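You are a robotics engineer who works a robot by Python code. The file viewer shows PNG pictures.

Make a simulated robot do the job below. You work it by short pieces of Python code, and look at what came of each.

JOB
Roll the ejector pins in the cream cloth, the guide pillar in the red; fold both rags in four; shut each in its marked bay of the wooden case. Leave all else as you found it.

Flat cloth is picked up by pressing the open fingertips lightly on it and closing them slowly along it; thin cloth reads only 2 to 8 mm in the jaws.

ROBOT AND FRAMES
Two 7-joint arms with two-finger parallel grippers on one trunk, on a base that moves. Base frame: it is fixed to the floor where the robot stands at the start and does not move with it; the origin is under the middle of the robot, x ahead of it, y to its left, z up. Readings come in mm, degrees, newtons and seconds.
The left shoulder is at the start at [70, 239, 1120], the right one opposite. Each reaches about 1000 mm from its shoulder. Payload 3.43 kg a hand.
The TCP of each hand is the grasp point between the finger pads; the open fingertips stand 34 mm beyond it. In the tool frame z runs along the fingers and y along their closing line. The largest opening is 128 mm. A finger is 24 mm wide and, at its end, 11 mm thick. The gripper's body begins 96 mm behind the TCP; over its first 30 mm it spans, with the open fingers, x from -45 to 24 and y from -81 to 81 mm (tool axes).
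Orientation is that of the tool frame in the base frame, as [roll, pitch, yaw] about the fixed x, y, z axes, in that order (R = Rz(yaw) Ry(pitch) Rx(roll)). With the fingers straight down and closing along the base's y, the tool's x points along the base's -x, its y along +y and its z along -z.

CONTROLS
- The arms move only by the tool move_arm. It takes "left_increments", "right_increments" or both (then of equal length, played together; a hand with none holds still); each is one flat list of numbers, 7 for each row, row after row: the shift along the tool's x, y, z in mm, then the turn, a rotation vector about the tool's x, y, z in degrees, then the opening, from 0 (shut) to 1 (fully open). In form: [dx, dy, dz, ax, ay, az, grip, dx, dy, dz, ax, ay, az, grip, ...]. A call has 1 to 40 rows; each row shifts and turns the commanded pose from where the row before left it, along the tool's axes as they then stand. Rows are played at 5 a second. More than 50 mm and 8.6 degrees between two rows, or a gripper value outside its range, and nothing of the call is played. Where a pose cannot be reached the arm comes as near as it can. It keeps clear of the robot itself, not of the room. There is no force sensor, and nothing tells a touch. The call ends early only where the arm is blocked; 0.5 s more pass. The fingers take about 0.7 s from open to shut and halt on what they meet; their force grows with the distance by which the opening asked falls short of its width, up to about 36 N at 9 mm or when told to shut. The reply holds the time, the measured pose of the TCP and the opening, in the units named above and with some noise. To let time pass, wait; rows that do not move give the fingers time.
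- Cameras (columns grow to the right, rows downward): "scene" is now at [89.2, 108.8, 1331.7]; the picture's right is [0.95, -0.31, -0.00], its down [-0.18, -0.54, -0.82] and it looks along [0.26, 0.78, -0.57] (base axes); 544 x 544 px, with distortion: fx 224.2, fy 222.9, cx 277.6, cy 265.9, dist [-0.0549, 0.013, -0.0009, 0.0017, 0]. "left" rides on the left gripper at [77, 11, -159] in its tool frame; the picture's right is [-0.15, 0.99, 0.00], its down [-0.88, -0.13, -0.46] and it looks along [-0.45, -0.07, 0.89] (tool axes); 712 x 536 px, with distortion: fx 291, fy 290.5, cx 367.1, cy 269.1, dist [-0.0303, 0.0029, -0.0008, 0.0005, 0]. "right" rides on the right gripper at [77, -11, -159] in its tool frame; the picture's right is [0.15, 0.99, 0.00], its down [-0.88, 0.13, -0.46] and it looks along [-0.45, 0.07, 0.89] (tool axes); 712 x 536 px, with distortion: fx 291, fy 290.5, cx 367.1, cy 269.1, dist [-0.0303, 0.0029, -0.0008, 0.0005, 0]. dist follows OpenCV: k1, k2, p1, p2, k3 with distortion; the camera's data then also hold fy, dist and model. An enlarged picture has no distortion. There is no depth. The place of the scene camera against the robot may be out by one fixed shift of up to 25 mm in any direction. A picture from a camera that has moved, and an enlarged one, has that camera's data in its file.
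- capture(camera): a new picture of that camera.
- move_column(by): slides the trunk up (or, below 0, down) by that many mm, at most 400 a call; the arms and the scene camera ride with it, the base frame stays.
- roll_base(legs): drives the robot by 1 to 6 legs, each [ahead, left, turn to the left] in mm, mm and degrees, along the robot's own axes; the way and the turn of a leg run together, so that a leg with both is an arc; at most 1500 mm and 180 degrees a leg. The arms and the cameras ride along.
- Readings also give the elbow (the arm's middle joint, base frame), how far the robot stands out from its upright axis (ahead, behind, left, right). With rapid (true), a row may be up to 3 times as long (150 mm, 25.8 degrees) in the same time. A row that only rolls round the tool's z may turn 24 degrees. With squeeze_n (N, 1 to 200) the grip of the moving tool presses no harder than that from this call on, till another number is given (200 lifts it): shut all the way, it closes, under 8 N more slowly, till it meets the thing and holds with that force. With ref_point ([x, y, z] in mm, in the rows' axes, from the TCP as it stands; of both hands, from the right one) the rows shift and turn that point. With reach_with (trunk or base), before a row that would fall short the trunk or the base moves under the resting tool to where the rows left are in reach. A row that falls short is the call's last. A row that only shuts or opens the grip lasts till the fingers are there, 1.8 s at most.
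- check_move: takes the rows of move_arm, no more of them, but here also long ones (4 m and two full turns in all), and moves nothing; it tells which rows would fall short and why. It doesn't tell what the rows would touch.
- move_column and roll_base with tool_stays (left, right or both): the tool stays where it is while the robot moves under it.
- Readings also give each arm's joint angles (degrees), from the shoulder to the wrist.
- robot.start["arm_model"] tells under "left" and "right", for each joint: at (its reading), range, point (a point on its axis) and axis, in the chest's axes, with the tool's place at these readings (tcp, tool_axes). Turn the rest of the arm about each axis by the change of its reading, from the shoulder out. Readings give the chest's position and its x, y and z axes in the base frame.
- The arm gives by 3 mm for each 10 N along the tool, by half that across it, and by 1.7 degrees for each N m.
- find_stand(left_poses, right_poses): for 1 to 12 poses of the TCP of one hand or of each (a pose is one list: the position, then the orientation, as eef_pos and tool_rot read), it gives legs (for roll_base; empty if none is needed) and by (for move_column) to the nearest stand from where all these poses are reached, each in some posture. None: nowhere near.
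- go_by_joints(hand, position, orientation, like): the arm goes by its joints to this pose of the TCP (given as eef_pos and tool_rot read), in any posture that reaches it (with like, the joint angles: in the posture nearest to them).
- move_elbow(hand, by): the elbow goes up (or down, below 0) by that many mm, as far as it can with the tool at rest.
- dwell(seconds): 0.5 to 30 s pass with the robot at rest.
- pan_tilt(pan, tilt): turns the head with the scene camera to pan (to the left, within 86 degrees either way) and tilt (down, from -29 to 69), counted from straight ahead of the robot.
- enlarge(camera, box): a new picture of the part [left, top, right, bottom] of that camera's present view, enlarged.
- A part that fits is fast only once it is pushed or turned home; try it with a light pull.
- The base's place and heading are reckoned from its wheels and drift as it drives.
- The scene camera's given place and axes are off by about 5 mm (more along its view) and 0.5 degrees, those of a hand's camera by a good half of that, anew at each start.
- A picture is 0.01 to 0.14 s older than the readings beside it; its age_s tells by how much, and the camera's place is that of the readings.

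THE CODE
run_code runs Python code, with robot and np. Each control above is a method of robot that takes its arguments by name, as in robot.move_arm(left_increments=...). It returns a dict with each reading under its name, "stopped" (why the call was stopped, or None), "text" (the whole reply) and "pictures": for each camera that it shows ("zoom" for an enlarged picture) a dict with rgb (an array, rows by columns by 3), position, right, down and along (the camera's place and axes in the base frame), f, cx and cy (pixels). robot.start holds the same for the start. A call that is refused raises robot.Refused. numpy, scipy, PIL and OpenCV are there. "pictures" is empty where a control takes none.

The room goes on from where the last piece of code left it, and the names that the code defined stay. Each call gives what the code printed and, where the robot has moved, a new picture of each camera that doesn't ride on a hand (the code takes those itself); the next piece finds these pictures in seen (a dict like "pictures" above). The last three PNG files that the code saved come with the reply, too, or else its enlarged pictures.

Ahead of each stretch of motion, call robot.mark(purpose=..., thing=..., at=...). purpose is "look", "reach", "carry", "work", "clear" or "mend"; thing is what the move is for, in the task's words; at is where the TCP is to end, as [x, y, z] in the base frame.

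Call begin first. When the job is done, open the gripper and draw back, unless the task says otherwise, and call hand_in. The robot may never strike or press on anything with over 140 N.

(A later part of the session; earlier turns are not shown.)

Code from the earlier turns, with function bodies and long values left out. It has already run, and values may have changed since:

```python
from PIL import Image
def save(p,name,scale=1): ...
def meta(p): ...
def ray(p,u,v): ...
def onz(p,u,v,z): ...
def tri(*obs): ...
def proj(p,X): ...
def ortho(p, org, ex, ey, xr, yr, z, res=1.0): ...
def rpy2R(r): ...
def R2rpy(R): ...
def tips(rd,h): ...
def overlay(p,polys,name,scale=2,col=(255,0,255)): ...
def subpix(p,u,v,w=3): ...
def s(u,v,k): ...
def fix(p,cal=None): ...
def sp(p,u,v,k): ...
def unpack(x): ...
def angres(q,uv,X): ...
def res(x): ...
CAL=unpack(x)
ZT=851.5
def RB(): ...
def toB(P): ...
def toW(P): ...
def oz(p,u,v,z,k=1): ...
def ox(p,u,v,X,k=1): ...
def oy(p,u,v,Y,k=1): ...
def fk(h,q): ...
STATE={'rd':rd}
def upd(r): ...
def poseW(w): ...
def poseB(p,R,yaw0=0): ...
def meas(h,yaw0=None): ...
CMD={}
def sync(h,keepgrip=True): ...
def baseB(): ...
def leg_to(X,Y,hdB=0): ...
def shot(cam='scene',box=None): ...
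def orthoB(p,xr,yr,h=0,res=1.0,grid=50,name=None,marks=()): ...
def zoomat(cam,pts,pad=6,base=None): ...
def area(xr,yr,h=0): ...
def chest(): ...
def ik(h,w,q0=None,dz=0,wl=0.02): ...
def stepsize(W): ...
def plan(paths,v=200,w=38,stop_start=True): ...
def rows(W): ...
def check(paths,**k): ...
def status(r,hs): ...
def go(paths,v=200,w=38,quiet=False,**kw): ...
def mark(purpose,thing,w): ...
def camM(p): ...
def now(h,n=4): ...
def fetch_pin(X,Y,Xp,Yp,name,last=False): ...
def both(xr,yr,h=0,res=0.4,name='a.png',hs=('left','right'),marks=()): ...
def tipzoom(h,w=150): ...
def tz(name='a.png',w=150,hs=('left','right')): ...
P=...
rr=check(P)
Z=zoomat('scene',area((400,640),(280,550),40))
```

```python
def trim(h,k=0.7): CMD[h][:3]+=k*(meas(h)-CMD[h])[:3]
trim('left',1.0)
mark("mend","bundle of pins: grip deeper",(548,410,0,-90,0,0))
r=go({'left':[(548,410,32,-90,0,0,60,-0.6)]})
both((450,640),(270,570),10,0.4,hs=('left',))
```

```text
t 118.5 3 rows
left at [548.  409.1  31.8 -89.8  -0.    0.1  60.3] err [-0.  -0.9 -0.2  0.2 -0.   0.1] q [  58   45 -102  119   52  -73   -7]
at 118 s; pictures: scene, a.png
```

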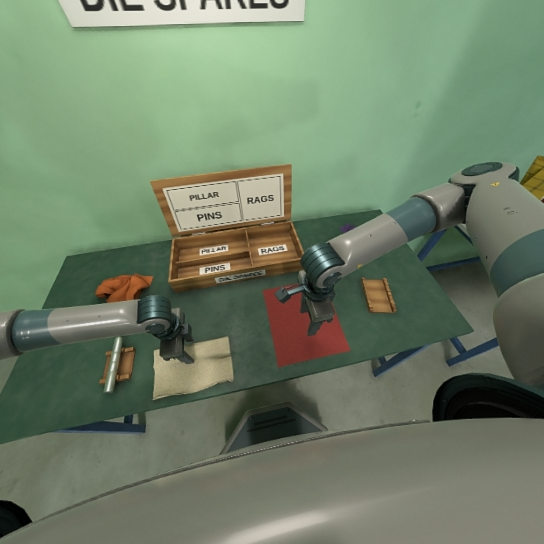

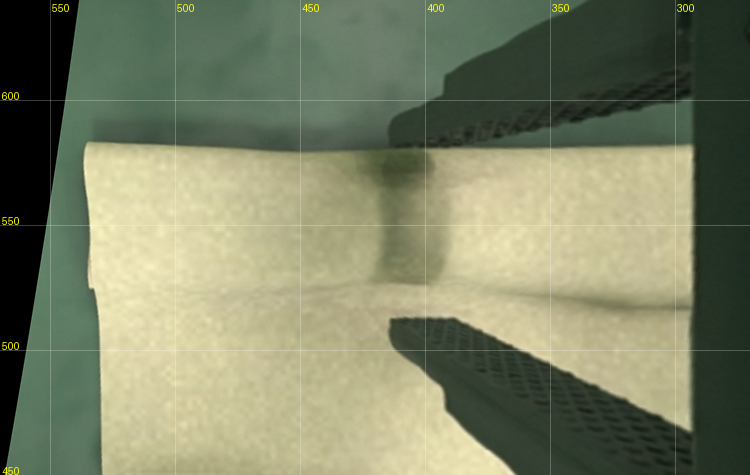

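```python
r=go({'left':[(553,410,24,-90,0,0,68,-0.4),(553,410,-1,-90,0,0,68,40),(548,410,-1,-90,0,0,42,-1.0),(548,410,-1,-90,0,0,0,-0.2),(548,410,-1,-90,0,0,0,-0.4)]})
z1=tipzoom('left',150)
mark("work","bundle of pins: roll it over its tail",(560,410,40,-90,0,0))
r=go({'left':[(548,410,25,-90,0,0,0,30)]})
Z=zoomat('scene',area((400,640),(280,550),40));save(Z,'b.png',1.5)
Image.fromarray(np.hstack([z1['rgb'],tipzoom('left',150)['rgb']])).save('a.png')
```

```text
t 122.1 13 rows
left at [550.2 409.   -0.8 -89.8  -0.1  -0.1  43.7] err [ 2.2 -1.   0.2  0.2 -0.1 -0.1] q [  57   43 -104  114   50  -69   -8]
t 124.1 4 rows
left at [548.4 408.   24.1 -90.   -0.3   0.1  28.4] err [ 0.4 -2.  -0.9  0.  -0.3  0.1] q [  58   44 -103  118   52  -72   -7]
at 124 s; pictures: scene, b.png, a.png
```

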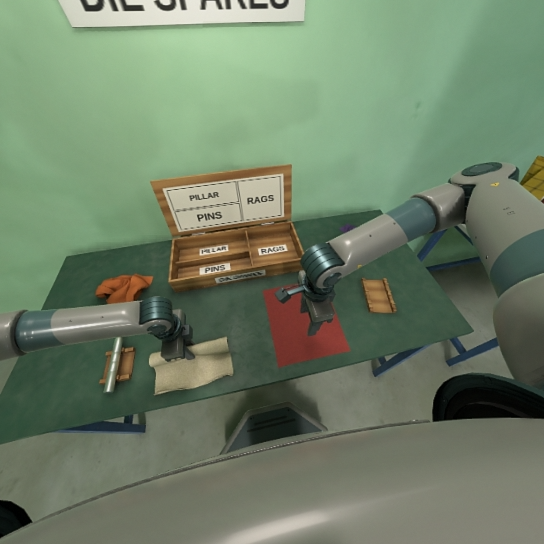

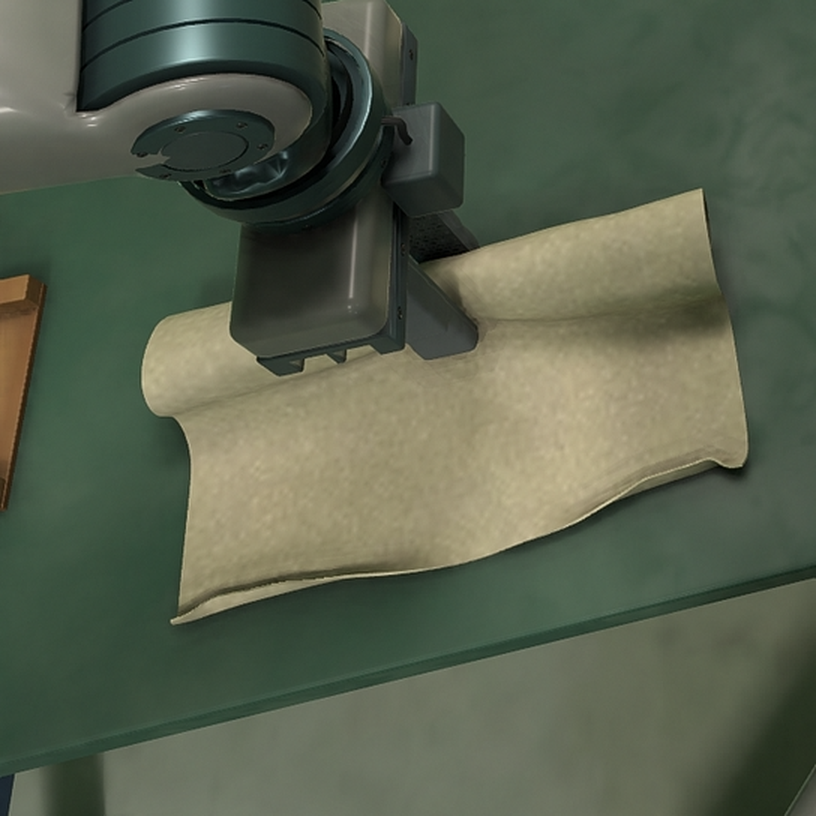

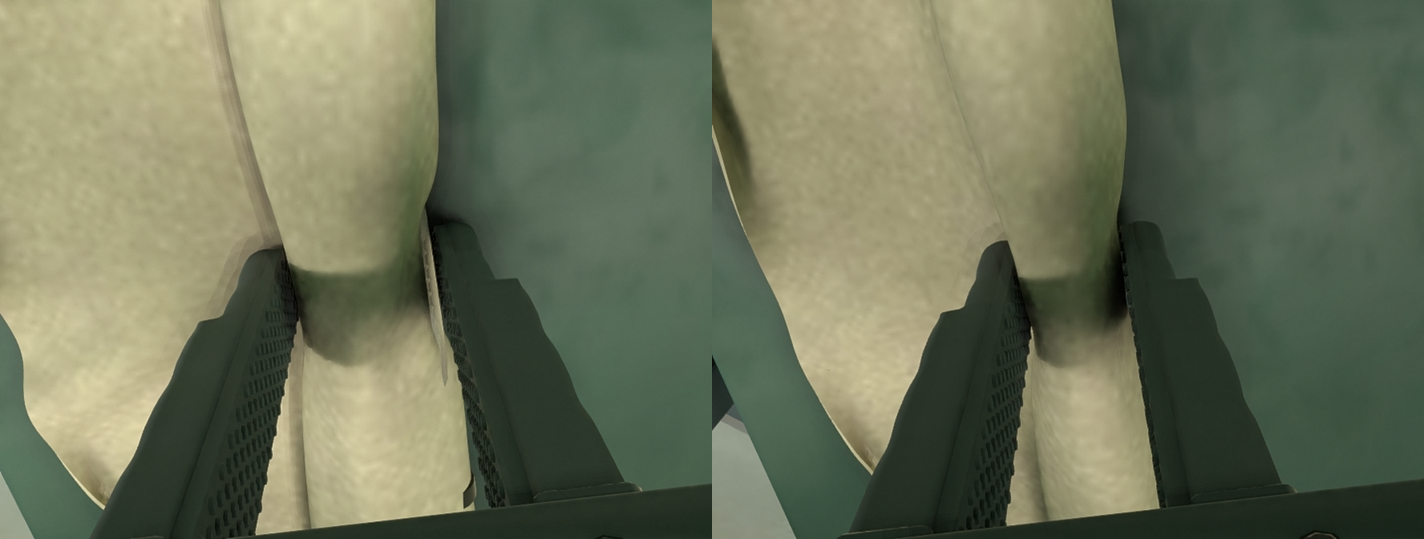

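```python
r=go({'left':[(552,410,50,-90,0,0,0,40)]})
assert r['left_opening']>20
Z=zoomat('scene',area((400,640),(280,550),70));save(Z,'b.png',1.5)
tz('a.png',230,hs=('left',))
```

```text
t 125.3 3 rows
left at [552.7 410.6  47.9 -90.   -0.3   0.1  28.4] err [ 0.7  0.6 -2.1  0.  -0.3  0.1] q [  60   45 -102  120   54  -74   -7]
at 125 s; pictures: scene, b.png, a.png
```

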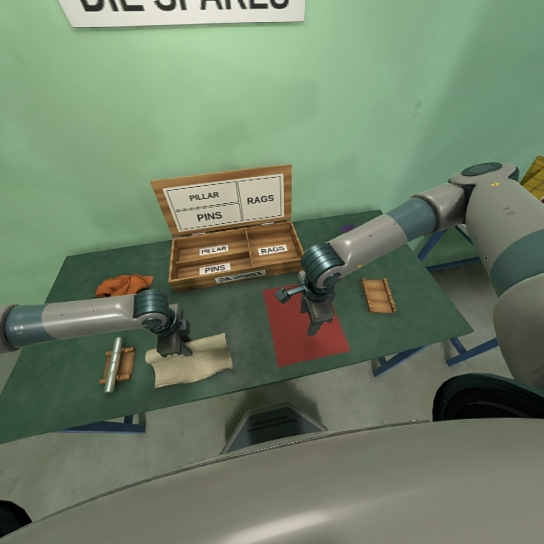

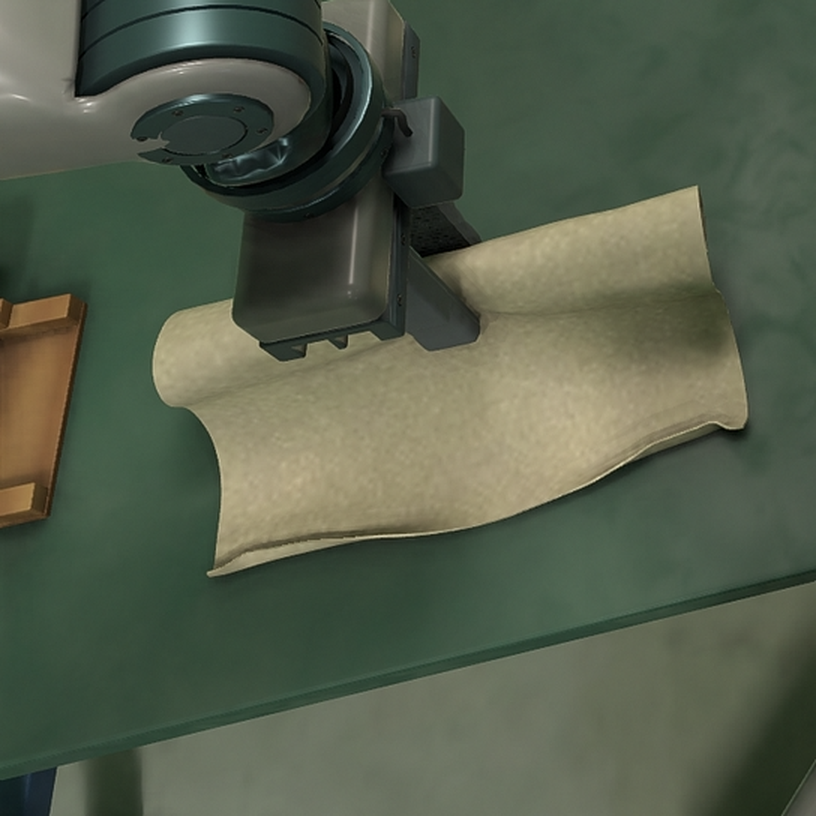

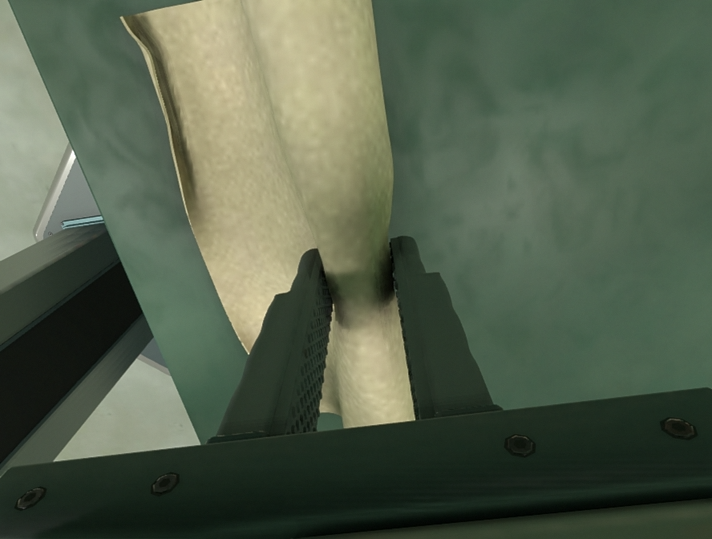

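```python
for uv in ((697,187),(722,293),(745,428)): print(oy(Z,*uv,287,1.5),ox(Z,*uv,572,1.5))
for uv in ((178,312),(153,365),(172,405),(210,573)): print(oy(Z,*uv,535,1.5))
L=shot('left');save(L,'a.png',1.3)
```

```text
[570.3 287.  922. ] [572.  287.6 917.9]
[536.2 287.  867. ] [572.  301.6 764.8]
[481.6 287.  825.1] [572.  333.3 481.8]
[570.1 535.  900.8]
[541.3 535.  916.5]
[529.3 535.  894.3]
[468.2 535.  837.2]
at 125 s; pictures: a.png
```

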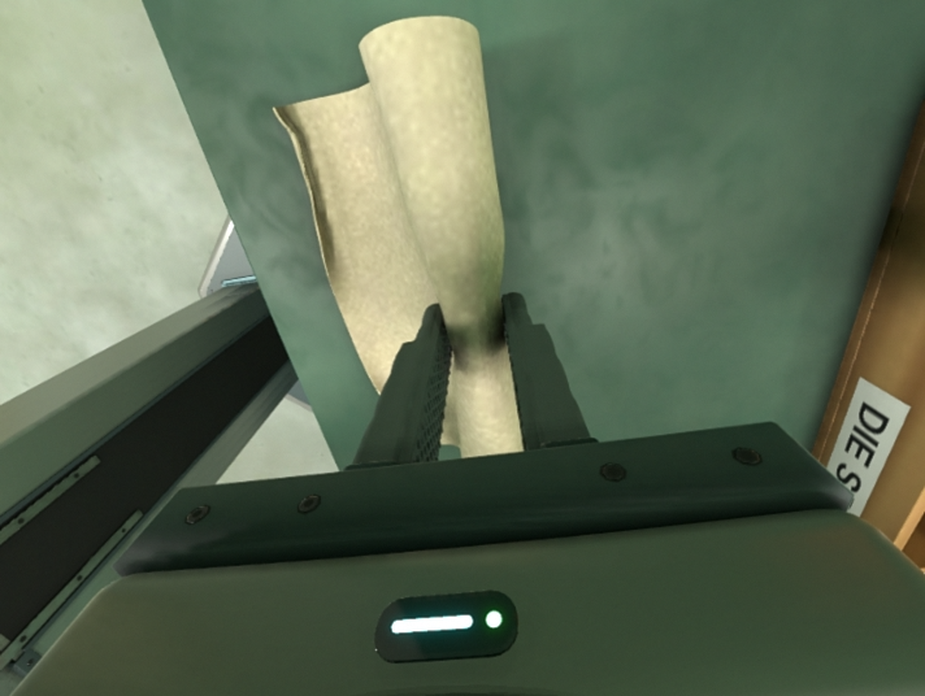

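```python
r=go({'left':[(575,410,100,-90,8,0,0,90),(630,410,122,-90,15,0,0,90)]})
assert r['left_opening']>20
Z=zoomat('scene',area((480,700),(280,550),130));save(Z,'b.png',1.5)
L=shot('left');save(L,'a.png',1.3)
```

```text
t 127.4 6 rows
left at [631.7 409.3 120.5 -89.8  14.9   0.1   0. ] err [ 1.7 -0.7 -1.5  0.2 -0.1  0.1] q [ 66  47 -99 126  45 -78  -3]
Traceback (most recent call last):
  File "code44", line 3, in <module>
    assert r['left_opening']>20
           ^^^^^^^^^^^^^^^^^^^^
AssertionError
at 127 s; pictures: scene
```

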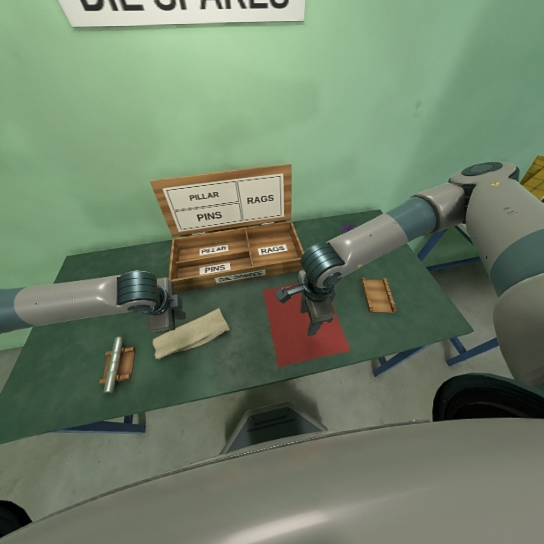

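```python
Z=zoomat('scene',area((500,720),(270,560),40));save(Z,'b.png',1.8)
L=shot('left');save(L,'a.png',1.3)
orthoB(L,(480,740),(260,580),15,0.35,grid=20,name='c.png')
```

```text
at 127 s; pictures: b.png, a.png, c.png
```

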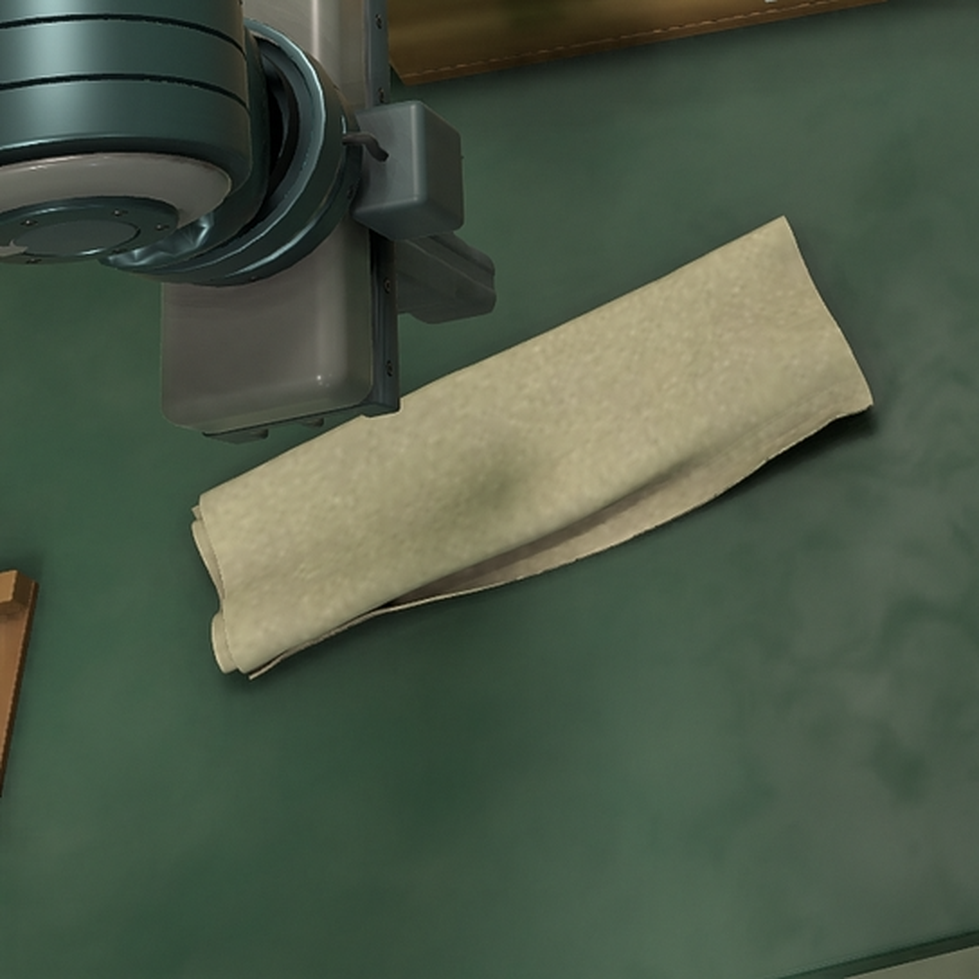

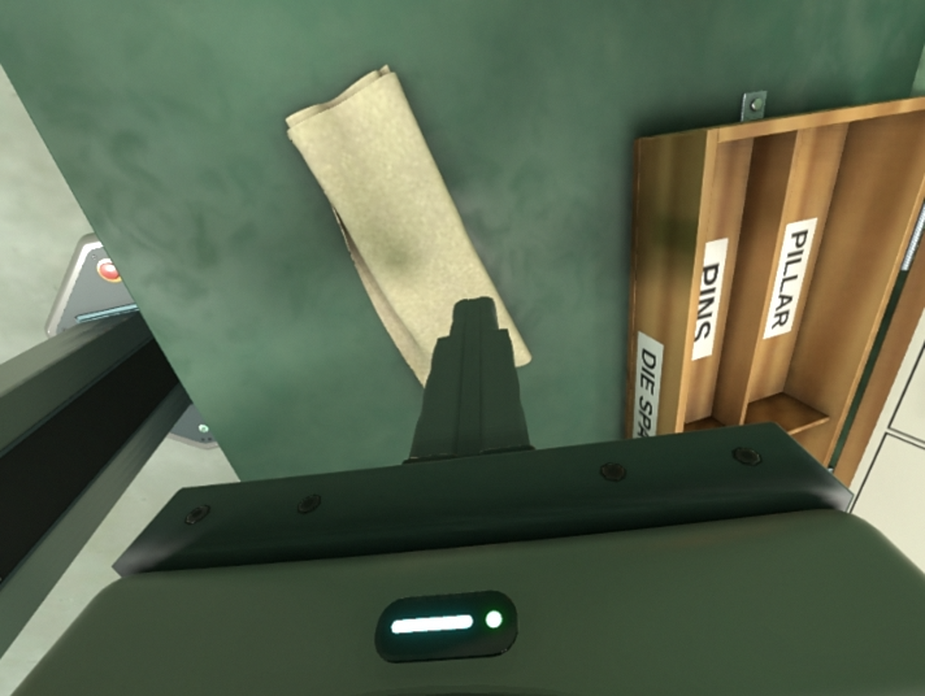

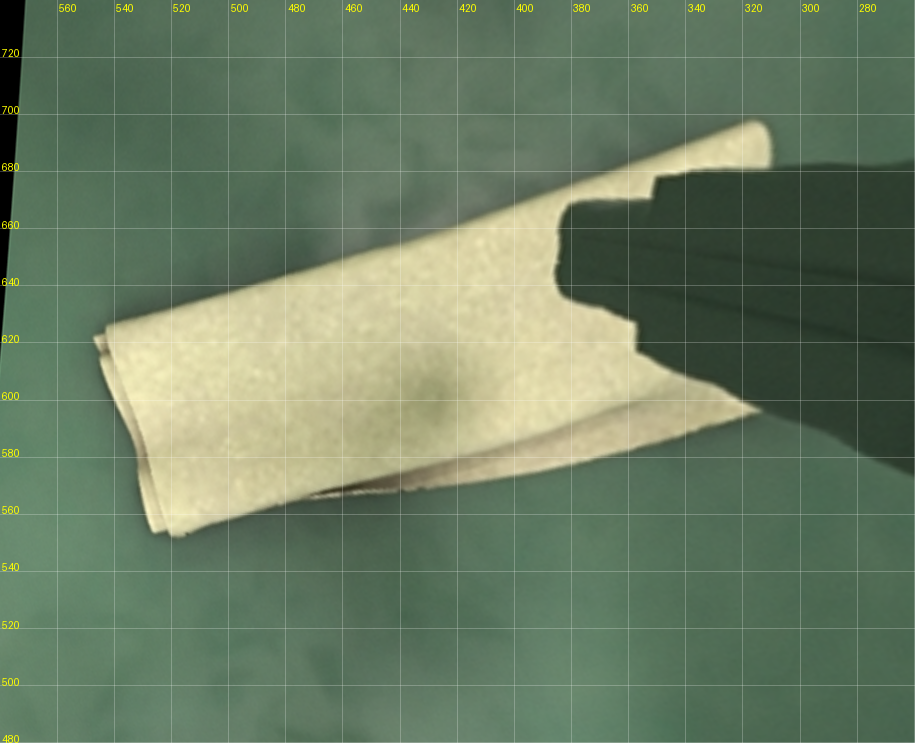

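```python
z=zoomat('left',area((545,635),(510,555),25),pad=3);save(z,'a.png',1.4)
z=zoomat('scene',area((545,635),(480,555),25),pad=3);save(z,'b.png',1.5)
z=zoomat('scene',area((590,700),(285,360),25),pad=3);save(z,'c.png',1.5)
```

```text
at 127 s; pictures: a.png, b.png, c.png
```

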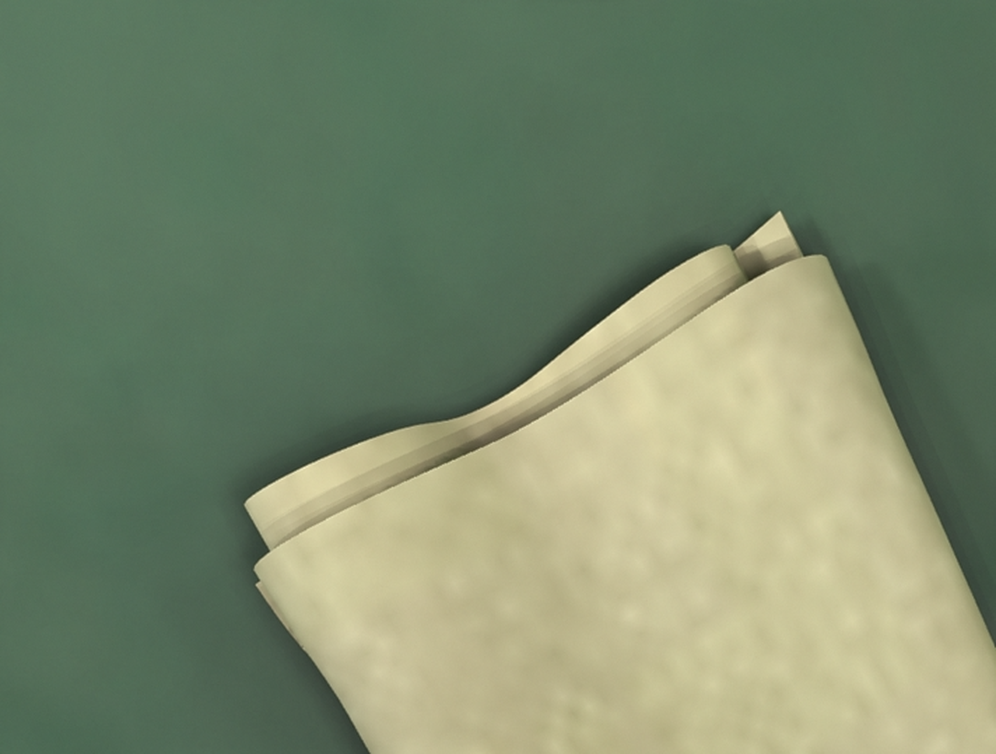

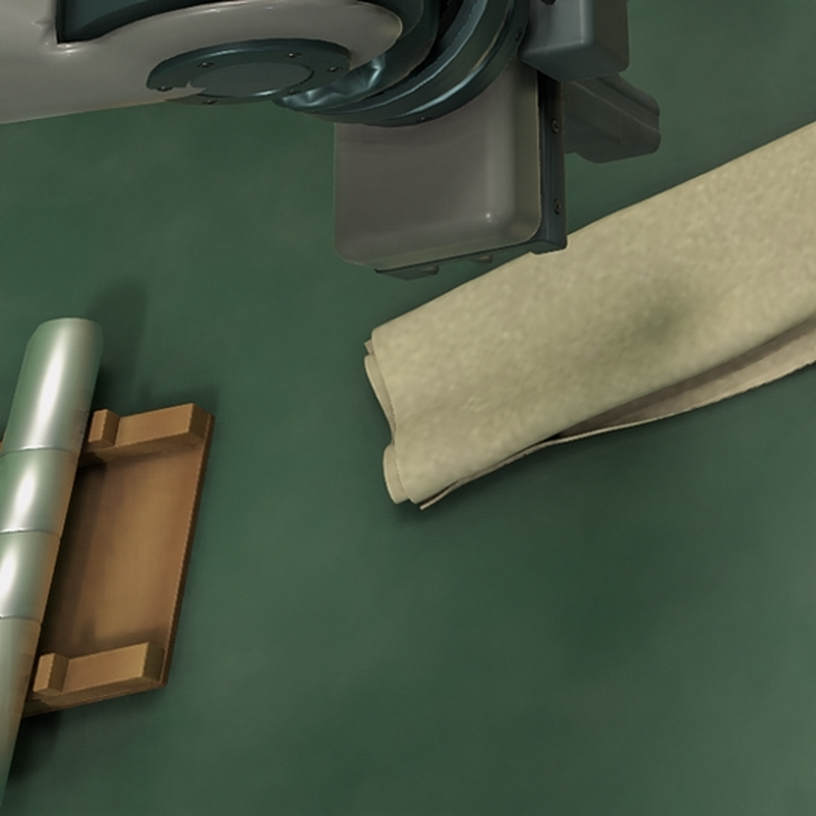

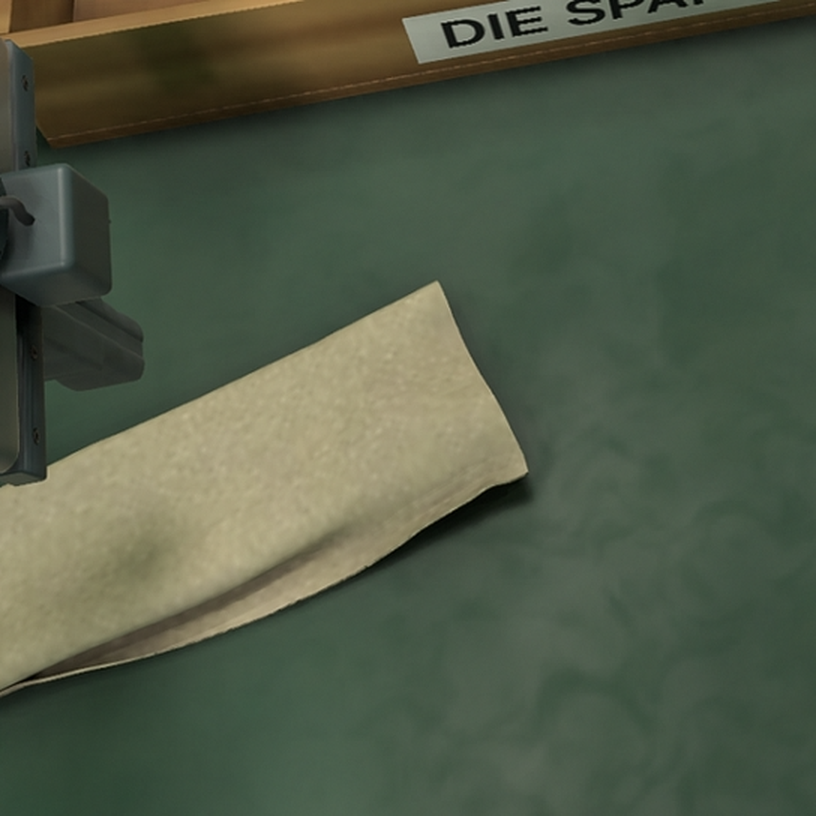

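```python
ZL=zoomat('left',area((550,640),(320,480),25),pad=3);ZS=zoomat('scene',area((550,640),(290,480),25),pad=3)
rowsim=[]
for hh in (6,12,18,24):
    rowsim.append(np.hstack([np.array(orthoB(p,(545,625),(290,500),hh,0.33,grid=20)) for p in (ZL,ZS)]))
Image.fromarray(np.vstack(rowsim)).save('a.png')
print(toB(fix(ZL)['position'])-[0,0,ZT],toB(fix(ZS)['position'])-[0,0,ZT])
```

```text
[595.5 488.  304.8] [272.2 179.8 766.6]
at 127 s; pictures: a.png
```

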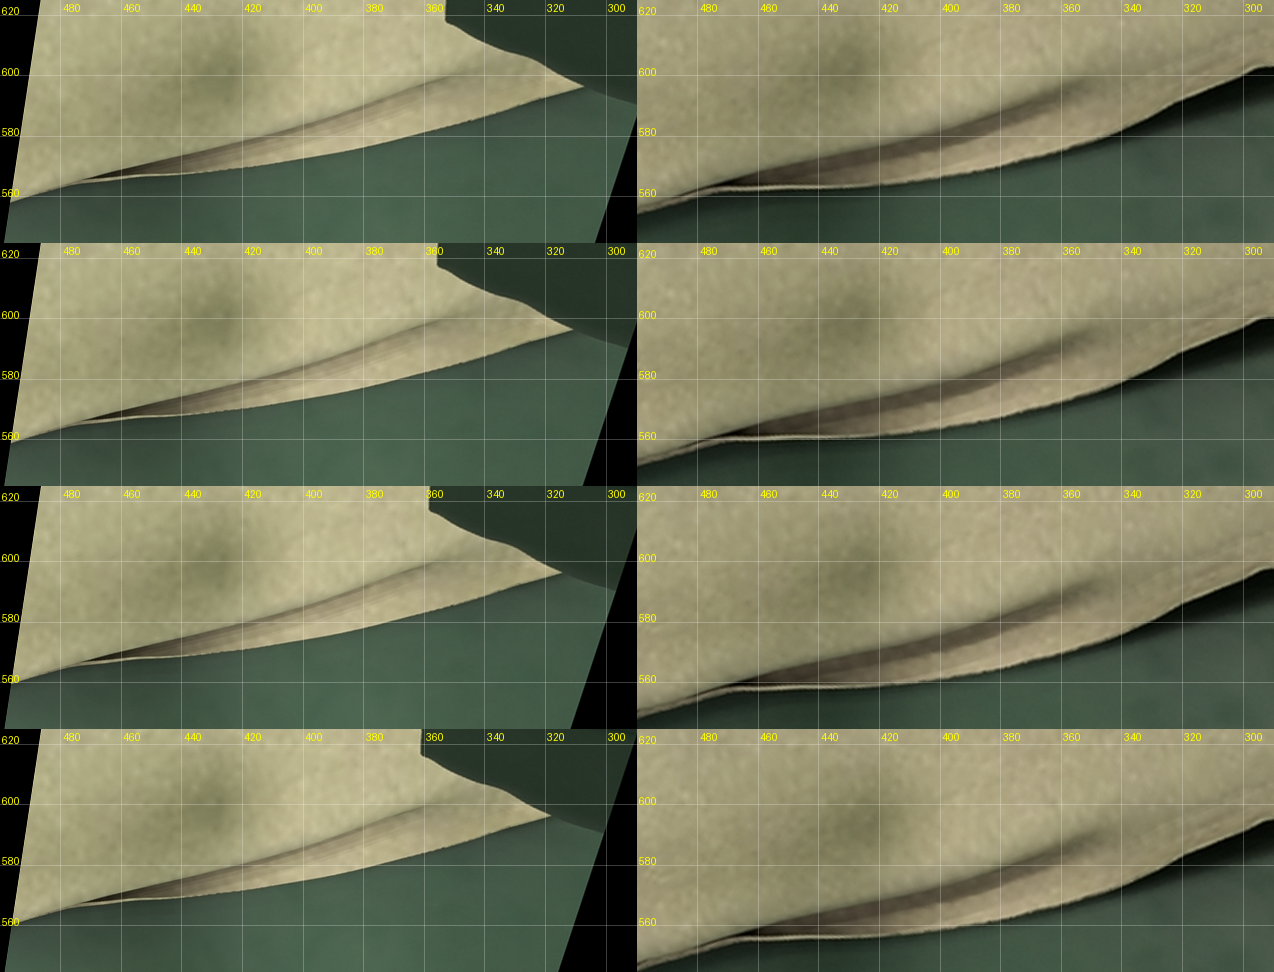

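```python
rd=STATE['rd']
Za=zoomat('scene',[[520,40,150],[480,40,150],[560,40,150]],pad=3);Zb=zoomat('scene',[[630,410,122]],pad=3)
Image.fromarray(np.hstack([np.array(overlay(fix(Za),tips(rd,'right'),None,1.2)),np.array(overlay(fix(Zb),tips(rd,'left'),None,1.2))])).save('a.png')
Zr=zoomat('scene',area((440,750),(-115,145)));Rr=shot('right')
Image.fromarray(np.hstack([np.array(orthoB(Zr,(420,780),(-140,170),0,0.5)),np.array(orthoB(Rr,(420,780),(-140,170),0,0.5))])).save('b.png')
print(rd['chest position'],rd['chest axes'])
```

```text
[70.9, 233.2, 1449.6] [[0.9546, 0.2979, -0.0036], [-0.2979, 0.9546, -0.0002], [0.0034, 0.0013, 1.0]]
at 127 s; pictures: a.png, b.png
```

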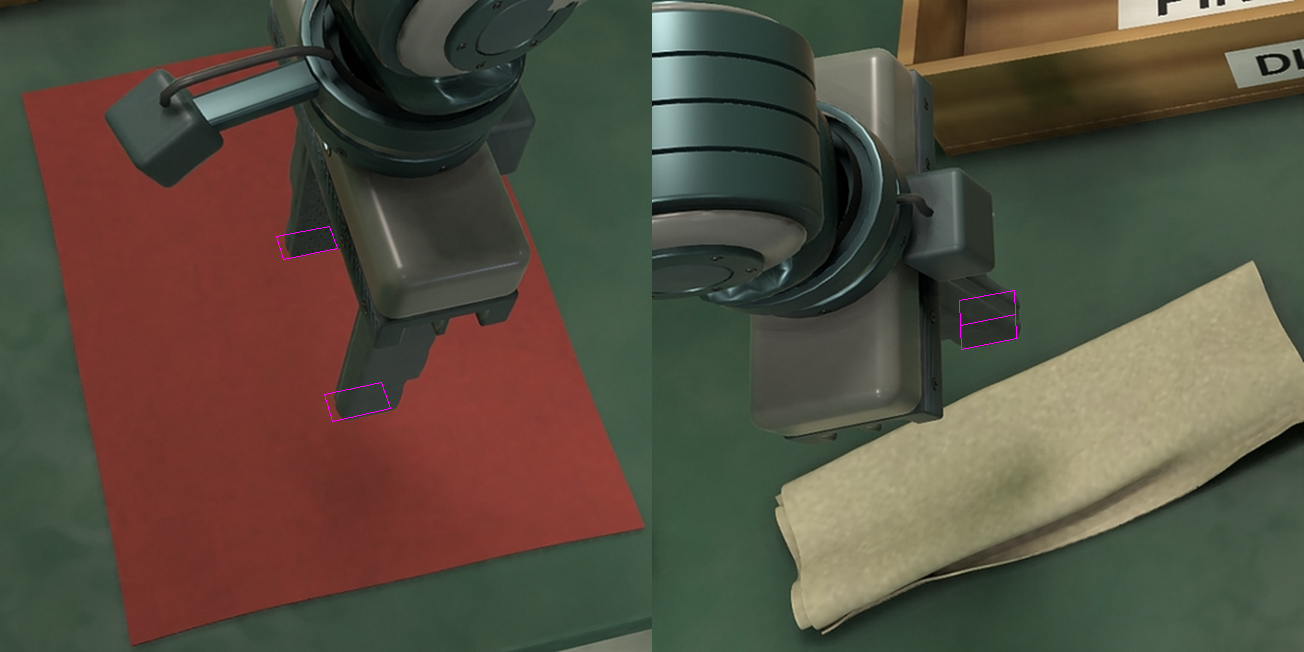

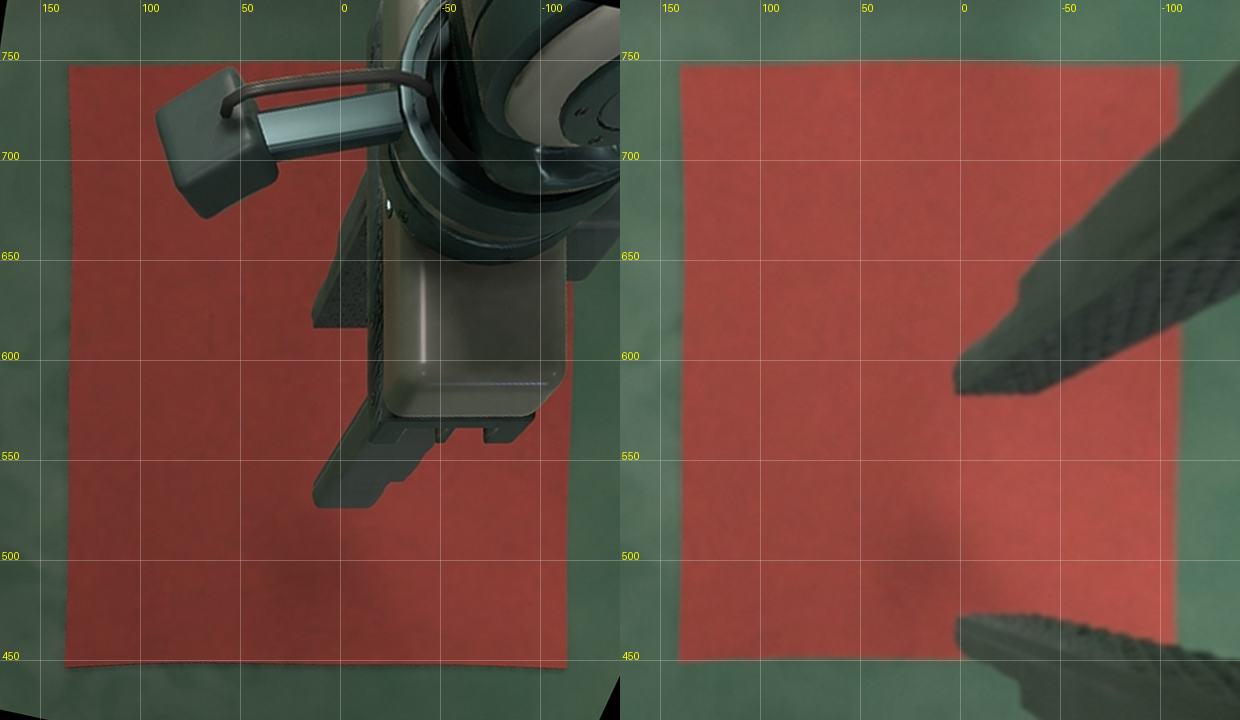

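```python
CAL['scene'][6:9]+=[1.5,3.5,0]
mark("mend","cream cloth: take the tail to draw it tight",(579,386,5,-75,21,5.7))
r=go({'left':[(590,390,70,-78,20,4,22),(572,384,36,-75,21,5.7,24,100)]})
L=tipzoom('left',110);save(L,'a.png',1.3)
orthoB(L,(540,640),(330,470),10,0.2,grid=10,name='b.png')
```

```text
t 129.0 4 rows
left at [573.1 384.7  33.5 -74.8  20.9   6.   23.8] err [ 1.1  0.7 -2.5  0.2 -0.1  0.3] q [  51   39 -103  125   22  -88   22]
at 129 s; pictures: scene, a.png, b.png
```

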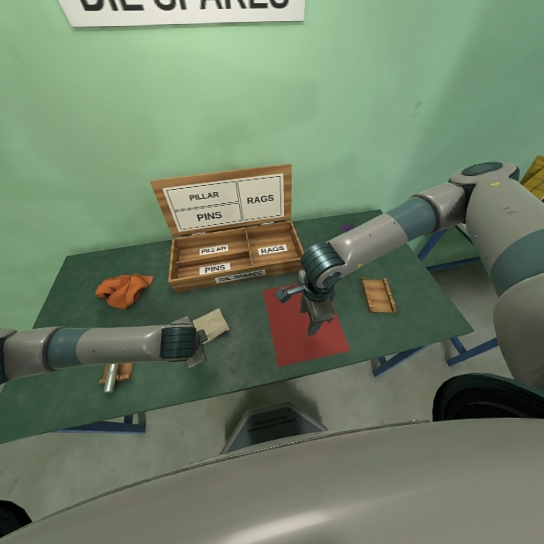

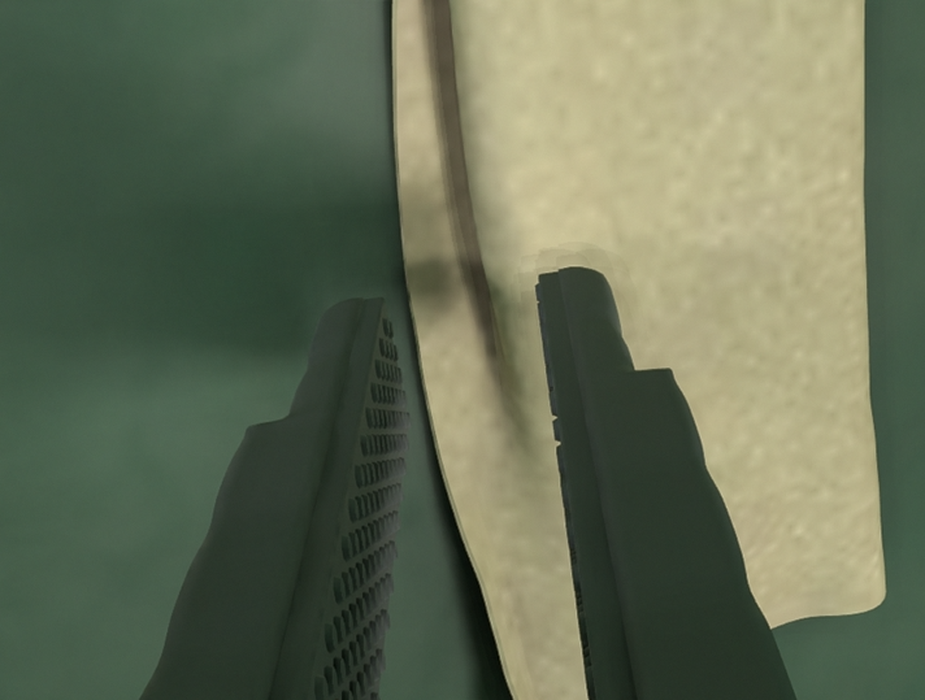

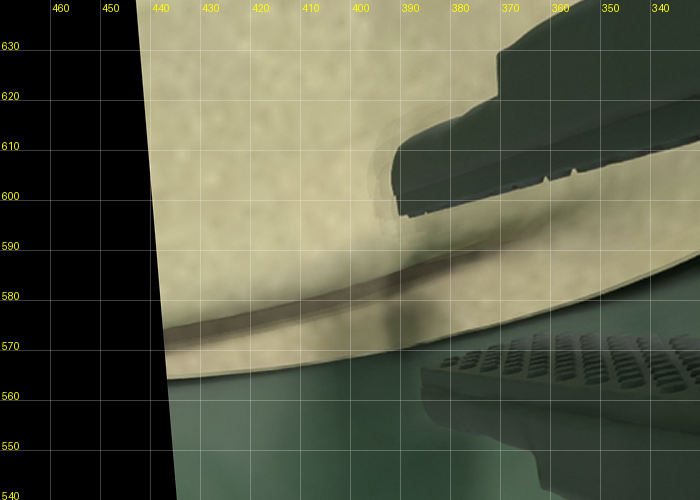

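```python
r=go({'left':[(573,385,20,-76,8,2,24,-0.4),(573,385,-1.5,-76,2,0.5,24,35)]})
tz('a.png',100,hs=('left',))
```

```text
t 130.4 5 rows
left at [576.1 385.4   0.4 -75.5   2.1   0.7  24. ] err [3.1 0.4 1.9 0.5 0.1 0.2] q [ 54  40 -99 112  48 -74   6]
at 131 s; pictures: scene, a.png
```

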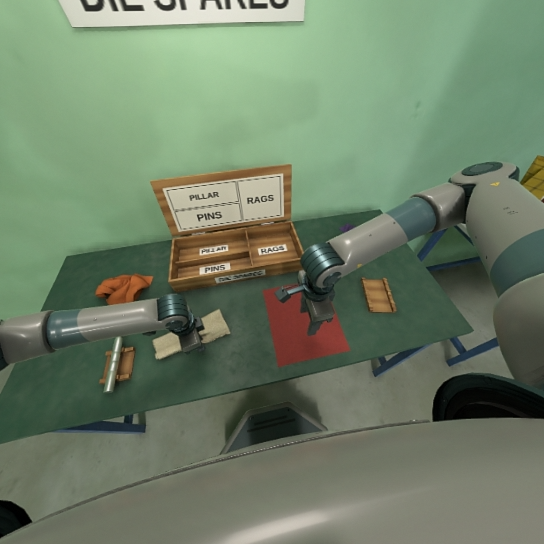

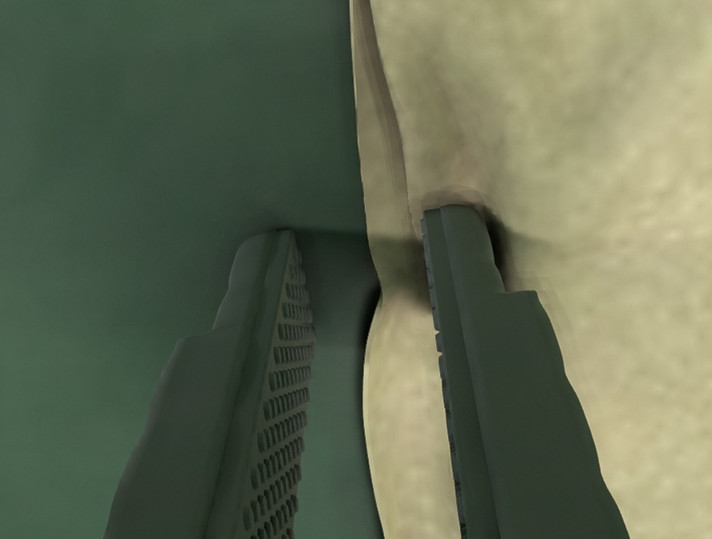

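```python
r=go({'left':[(578,386.3,-3.5,-76,2,0.5,12,-0.8),(583,387.5,-3.5,-76,1.5,0.4,2,-0.8),(583,387.5,-3,-76,1,0.3,0,-0.2),(583,387.5,-2,-76,1,0.3,0,-0.2)]})
z1=tipzoom('left',100)
if r['left_opening']>1.2:
    r=go({'left':[(578,386,6,-76,3,1,0,30),(555,380,10,-78,6,1.5,0,40)]})
Image.fromarray(np.hstack([z1['rgb'],tipzoom('left',200)['rgb']])).save('a.png')
```

```text
t 133.1 10 rows
left at [583.6 386.1   0.9 -75.5   0.8   0.5   1.4] err [ 0.6 -1.4  2.9  0.5 -0.2  0.2] q [  56   39 -100  110   52  -72    4]
t 134.6 5 rows
left at [558.3 381.5   8.4 -77.5   5.8   1.5   1.3] err [ 3.3  1.5 -1.6  0.5 -0.2 -0. ] q [  54   40 -101  118   42  -76   10]
at 135 s; pictures: scene, a.png
```

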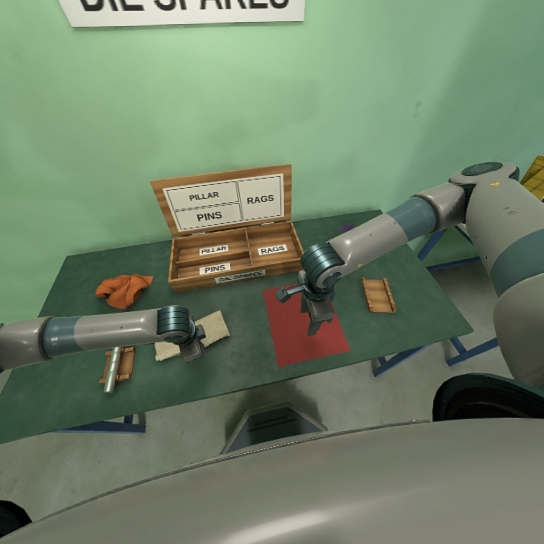

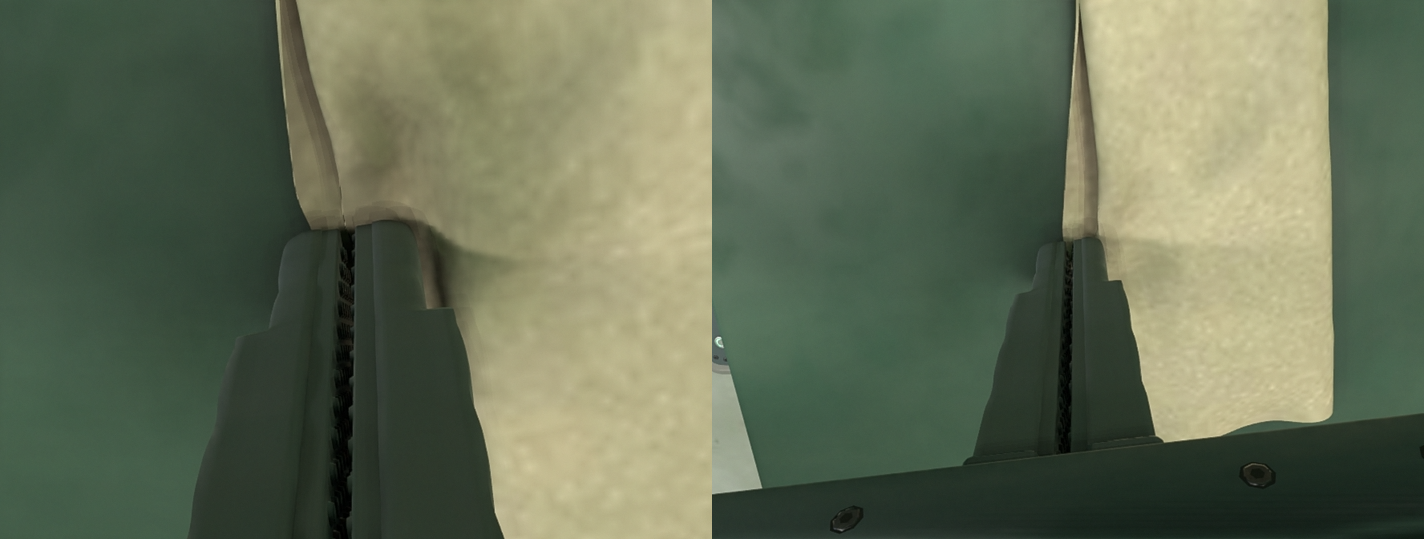

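```python
def look2(xr,yr,h=10,cam='left',res=0.4,name='a.png',grid=20,hh=25):
    Z=zoomat('scene',area(xr,yr,hh));C=shot(cam)
    Image.fromarray(np.hstack([np.array(orthoB(p,xr,yr,h,res,grid=grid)) for p in (C,Z)])).save(name)
look2((500,720),(270,570))
```

```text
at 135 s; pictures: a.png
```

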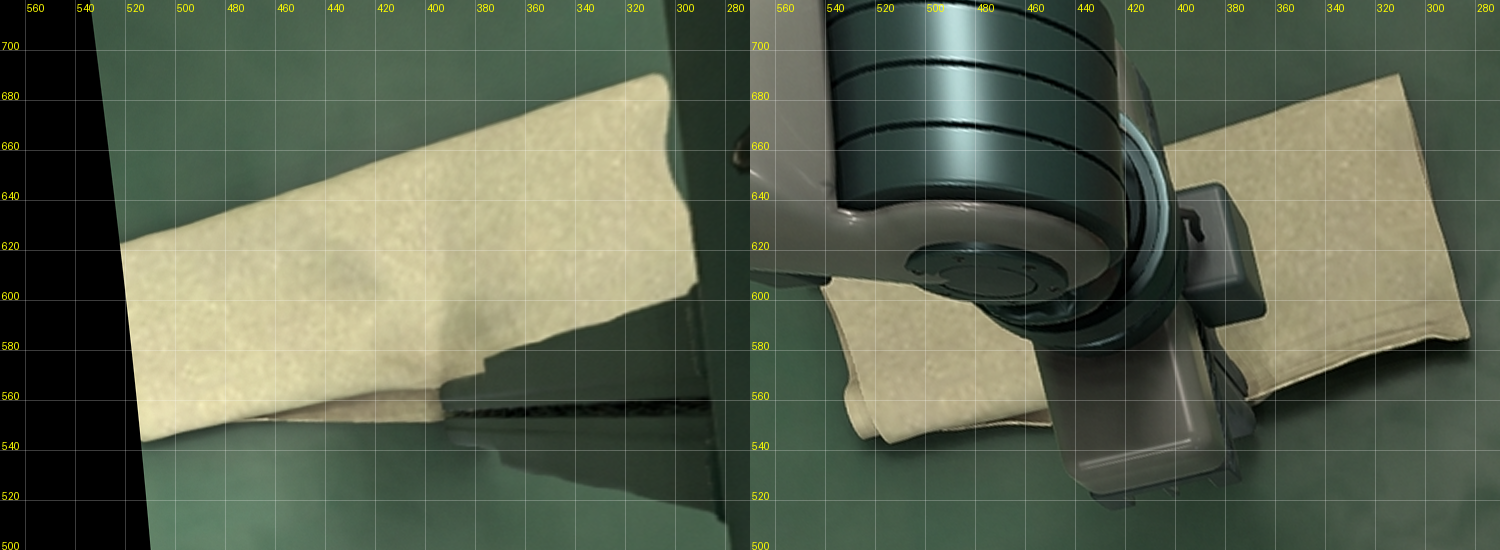

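```python
r=go({'left':[(552,381,32,-80,10,1.5,0,40),(540,382,52,-84,15,1,0,40)]})
look2((480,720),(270,570))
tz('b.png',300,hs=('left',))
```

```text
t 136.7 6 rows
left at [542.1 381.9  50.6 -83.7  15.    1.    1.3] err [ 2.1 -0.1 -1.4  0.3 -0.   0. ] q [  54   42 -104  130   29  -83   13]
at 137 s; pictures: scene, a.png, b.png
```

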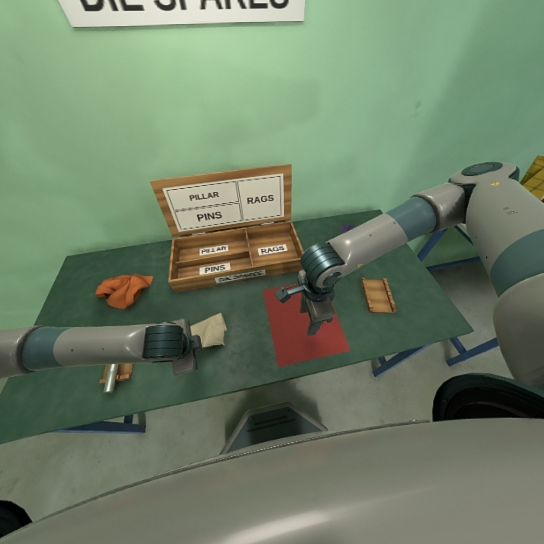

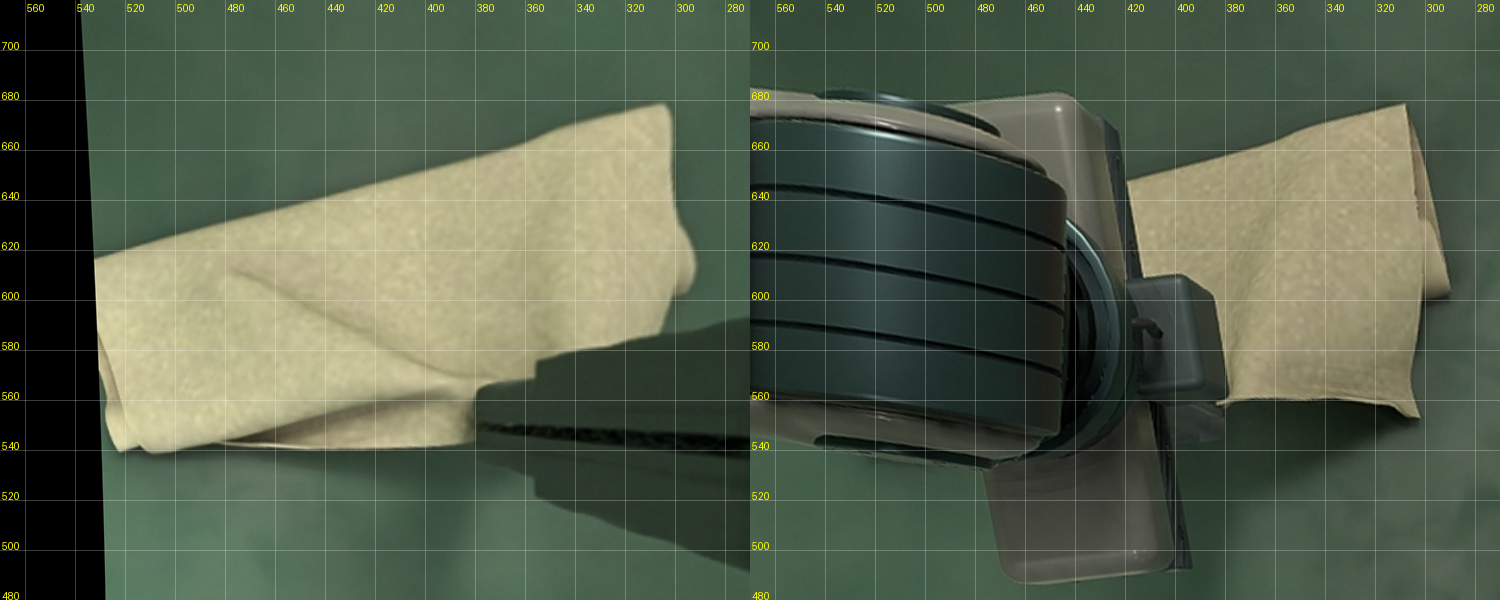

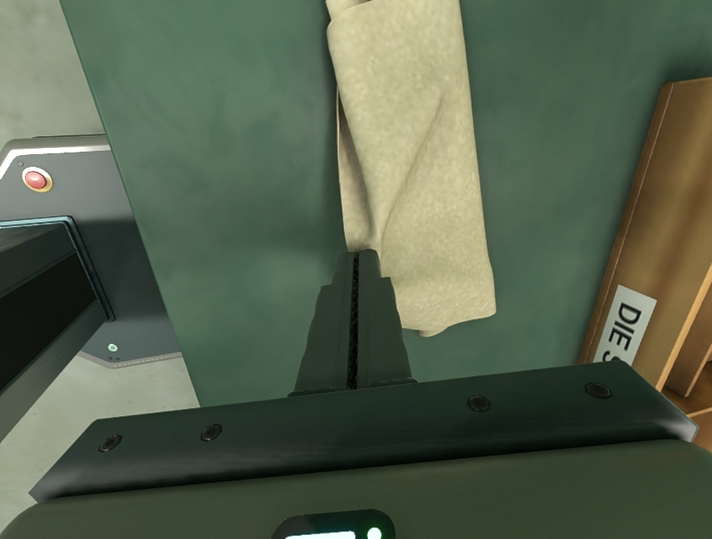

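```python
r=go({'left':[(565,380,80,-84,5,0,0,50),(615,380,108,-82,-12,-3,0,50)]})
Z=zoomat('scene',area((520,720),(280,560),60));save(Z,'a.png',1.7)
save(shot('left'),'b.png',1.4)
```

```text
t 139.7 11 rows
left at [616.9 379.  106.6 -81.8 -11.9  -2.9   1.3] err [ 1.9 -1.  -1.4  0.2  0.1  0.1] q [ 67  40 -94 106  80 -79 -15]
at 141 s; pictures: scene, a.png, b.png
```

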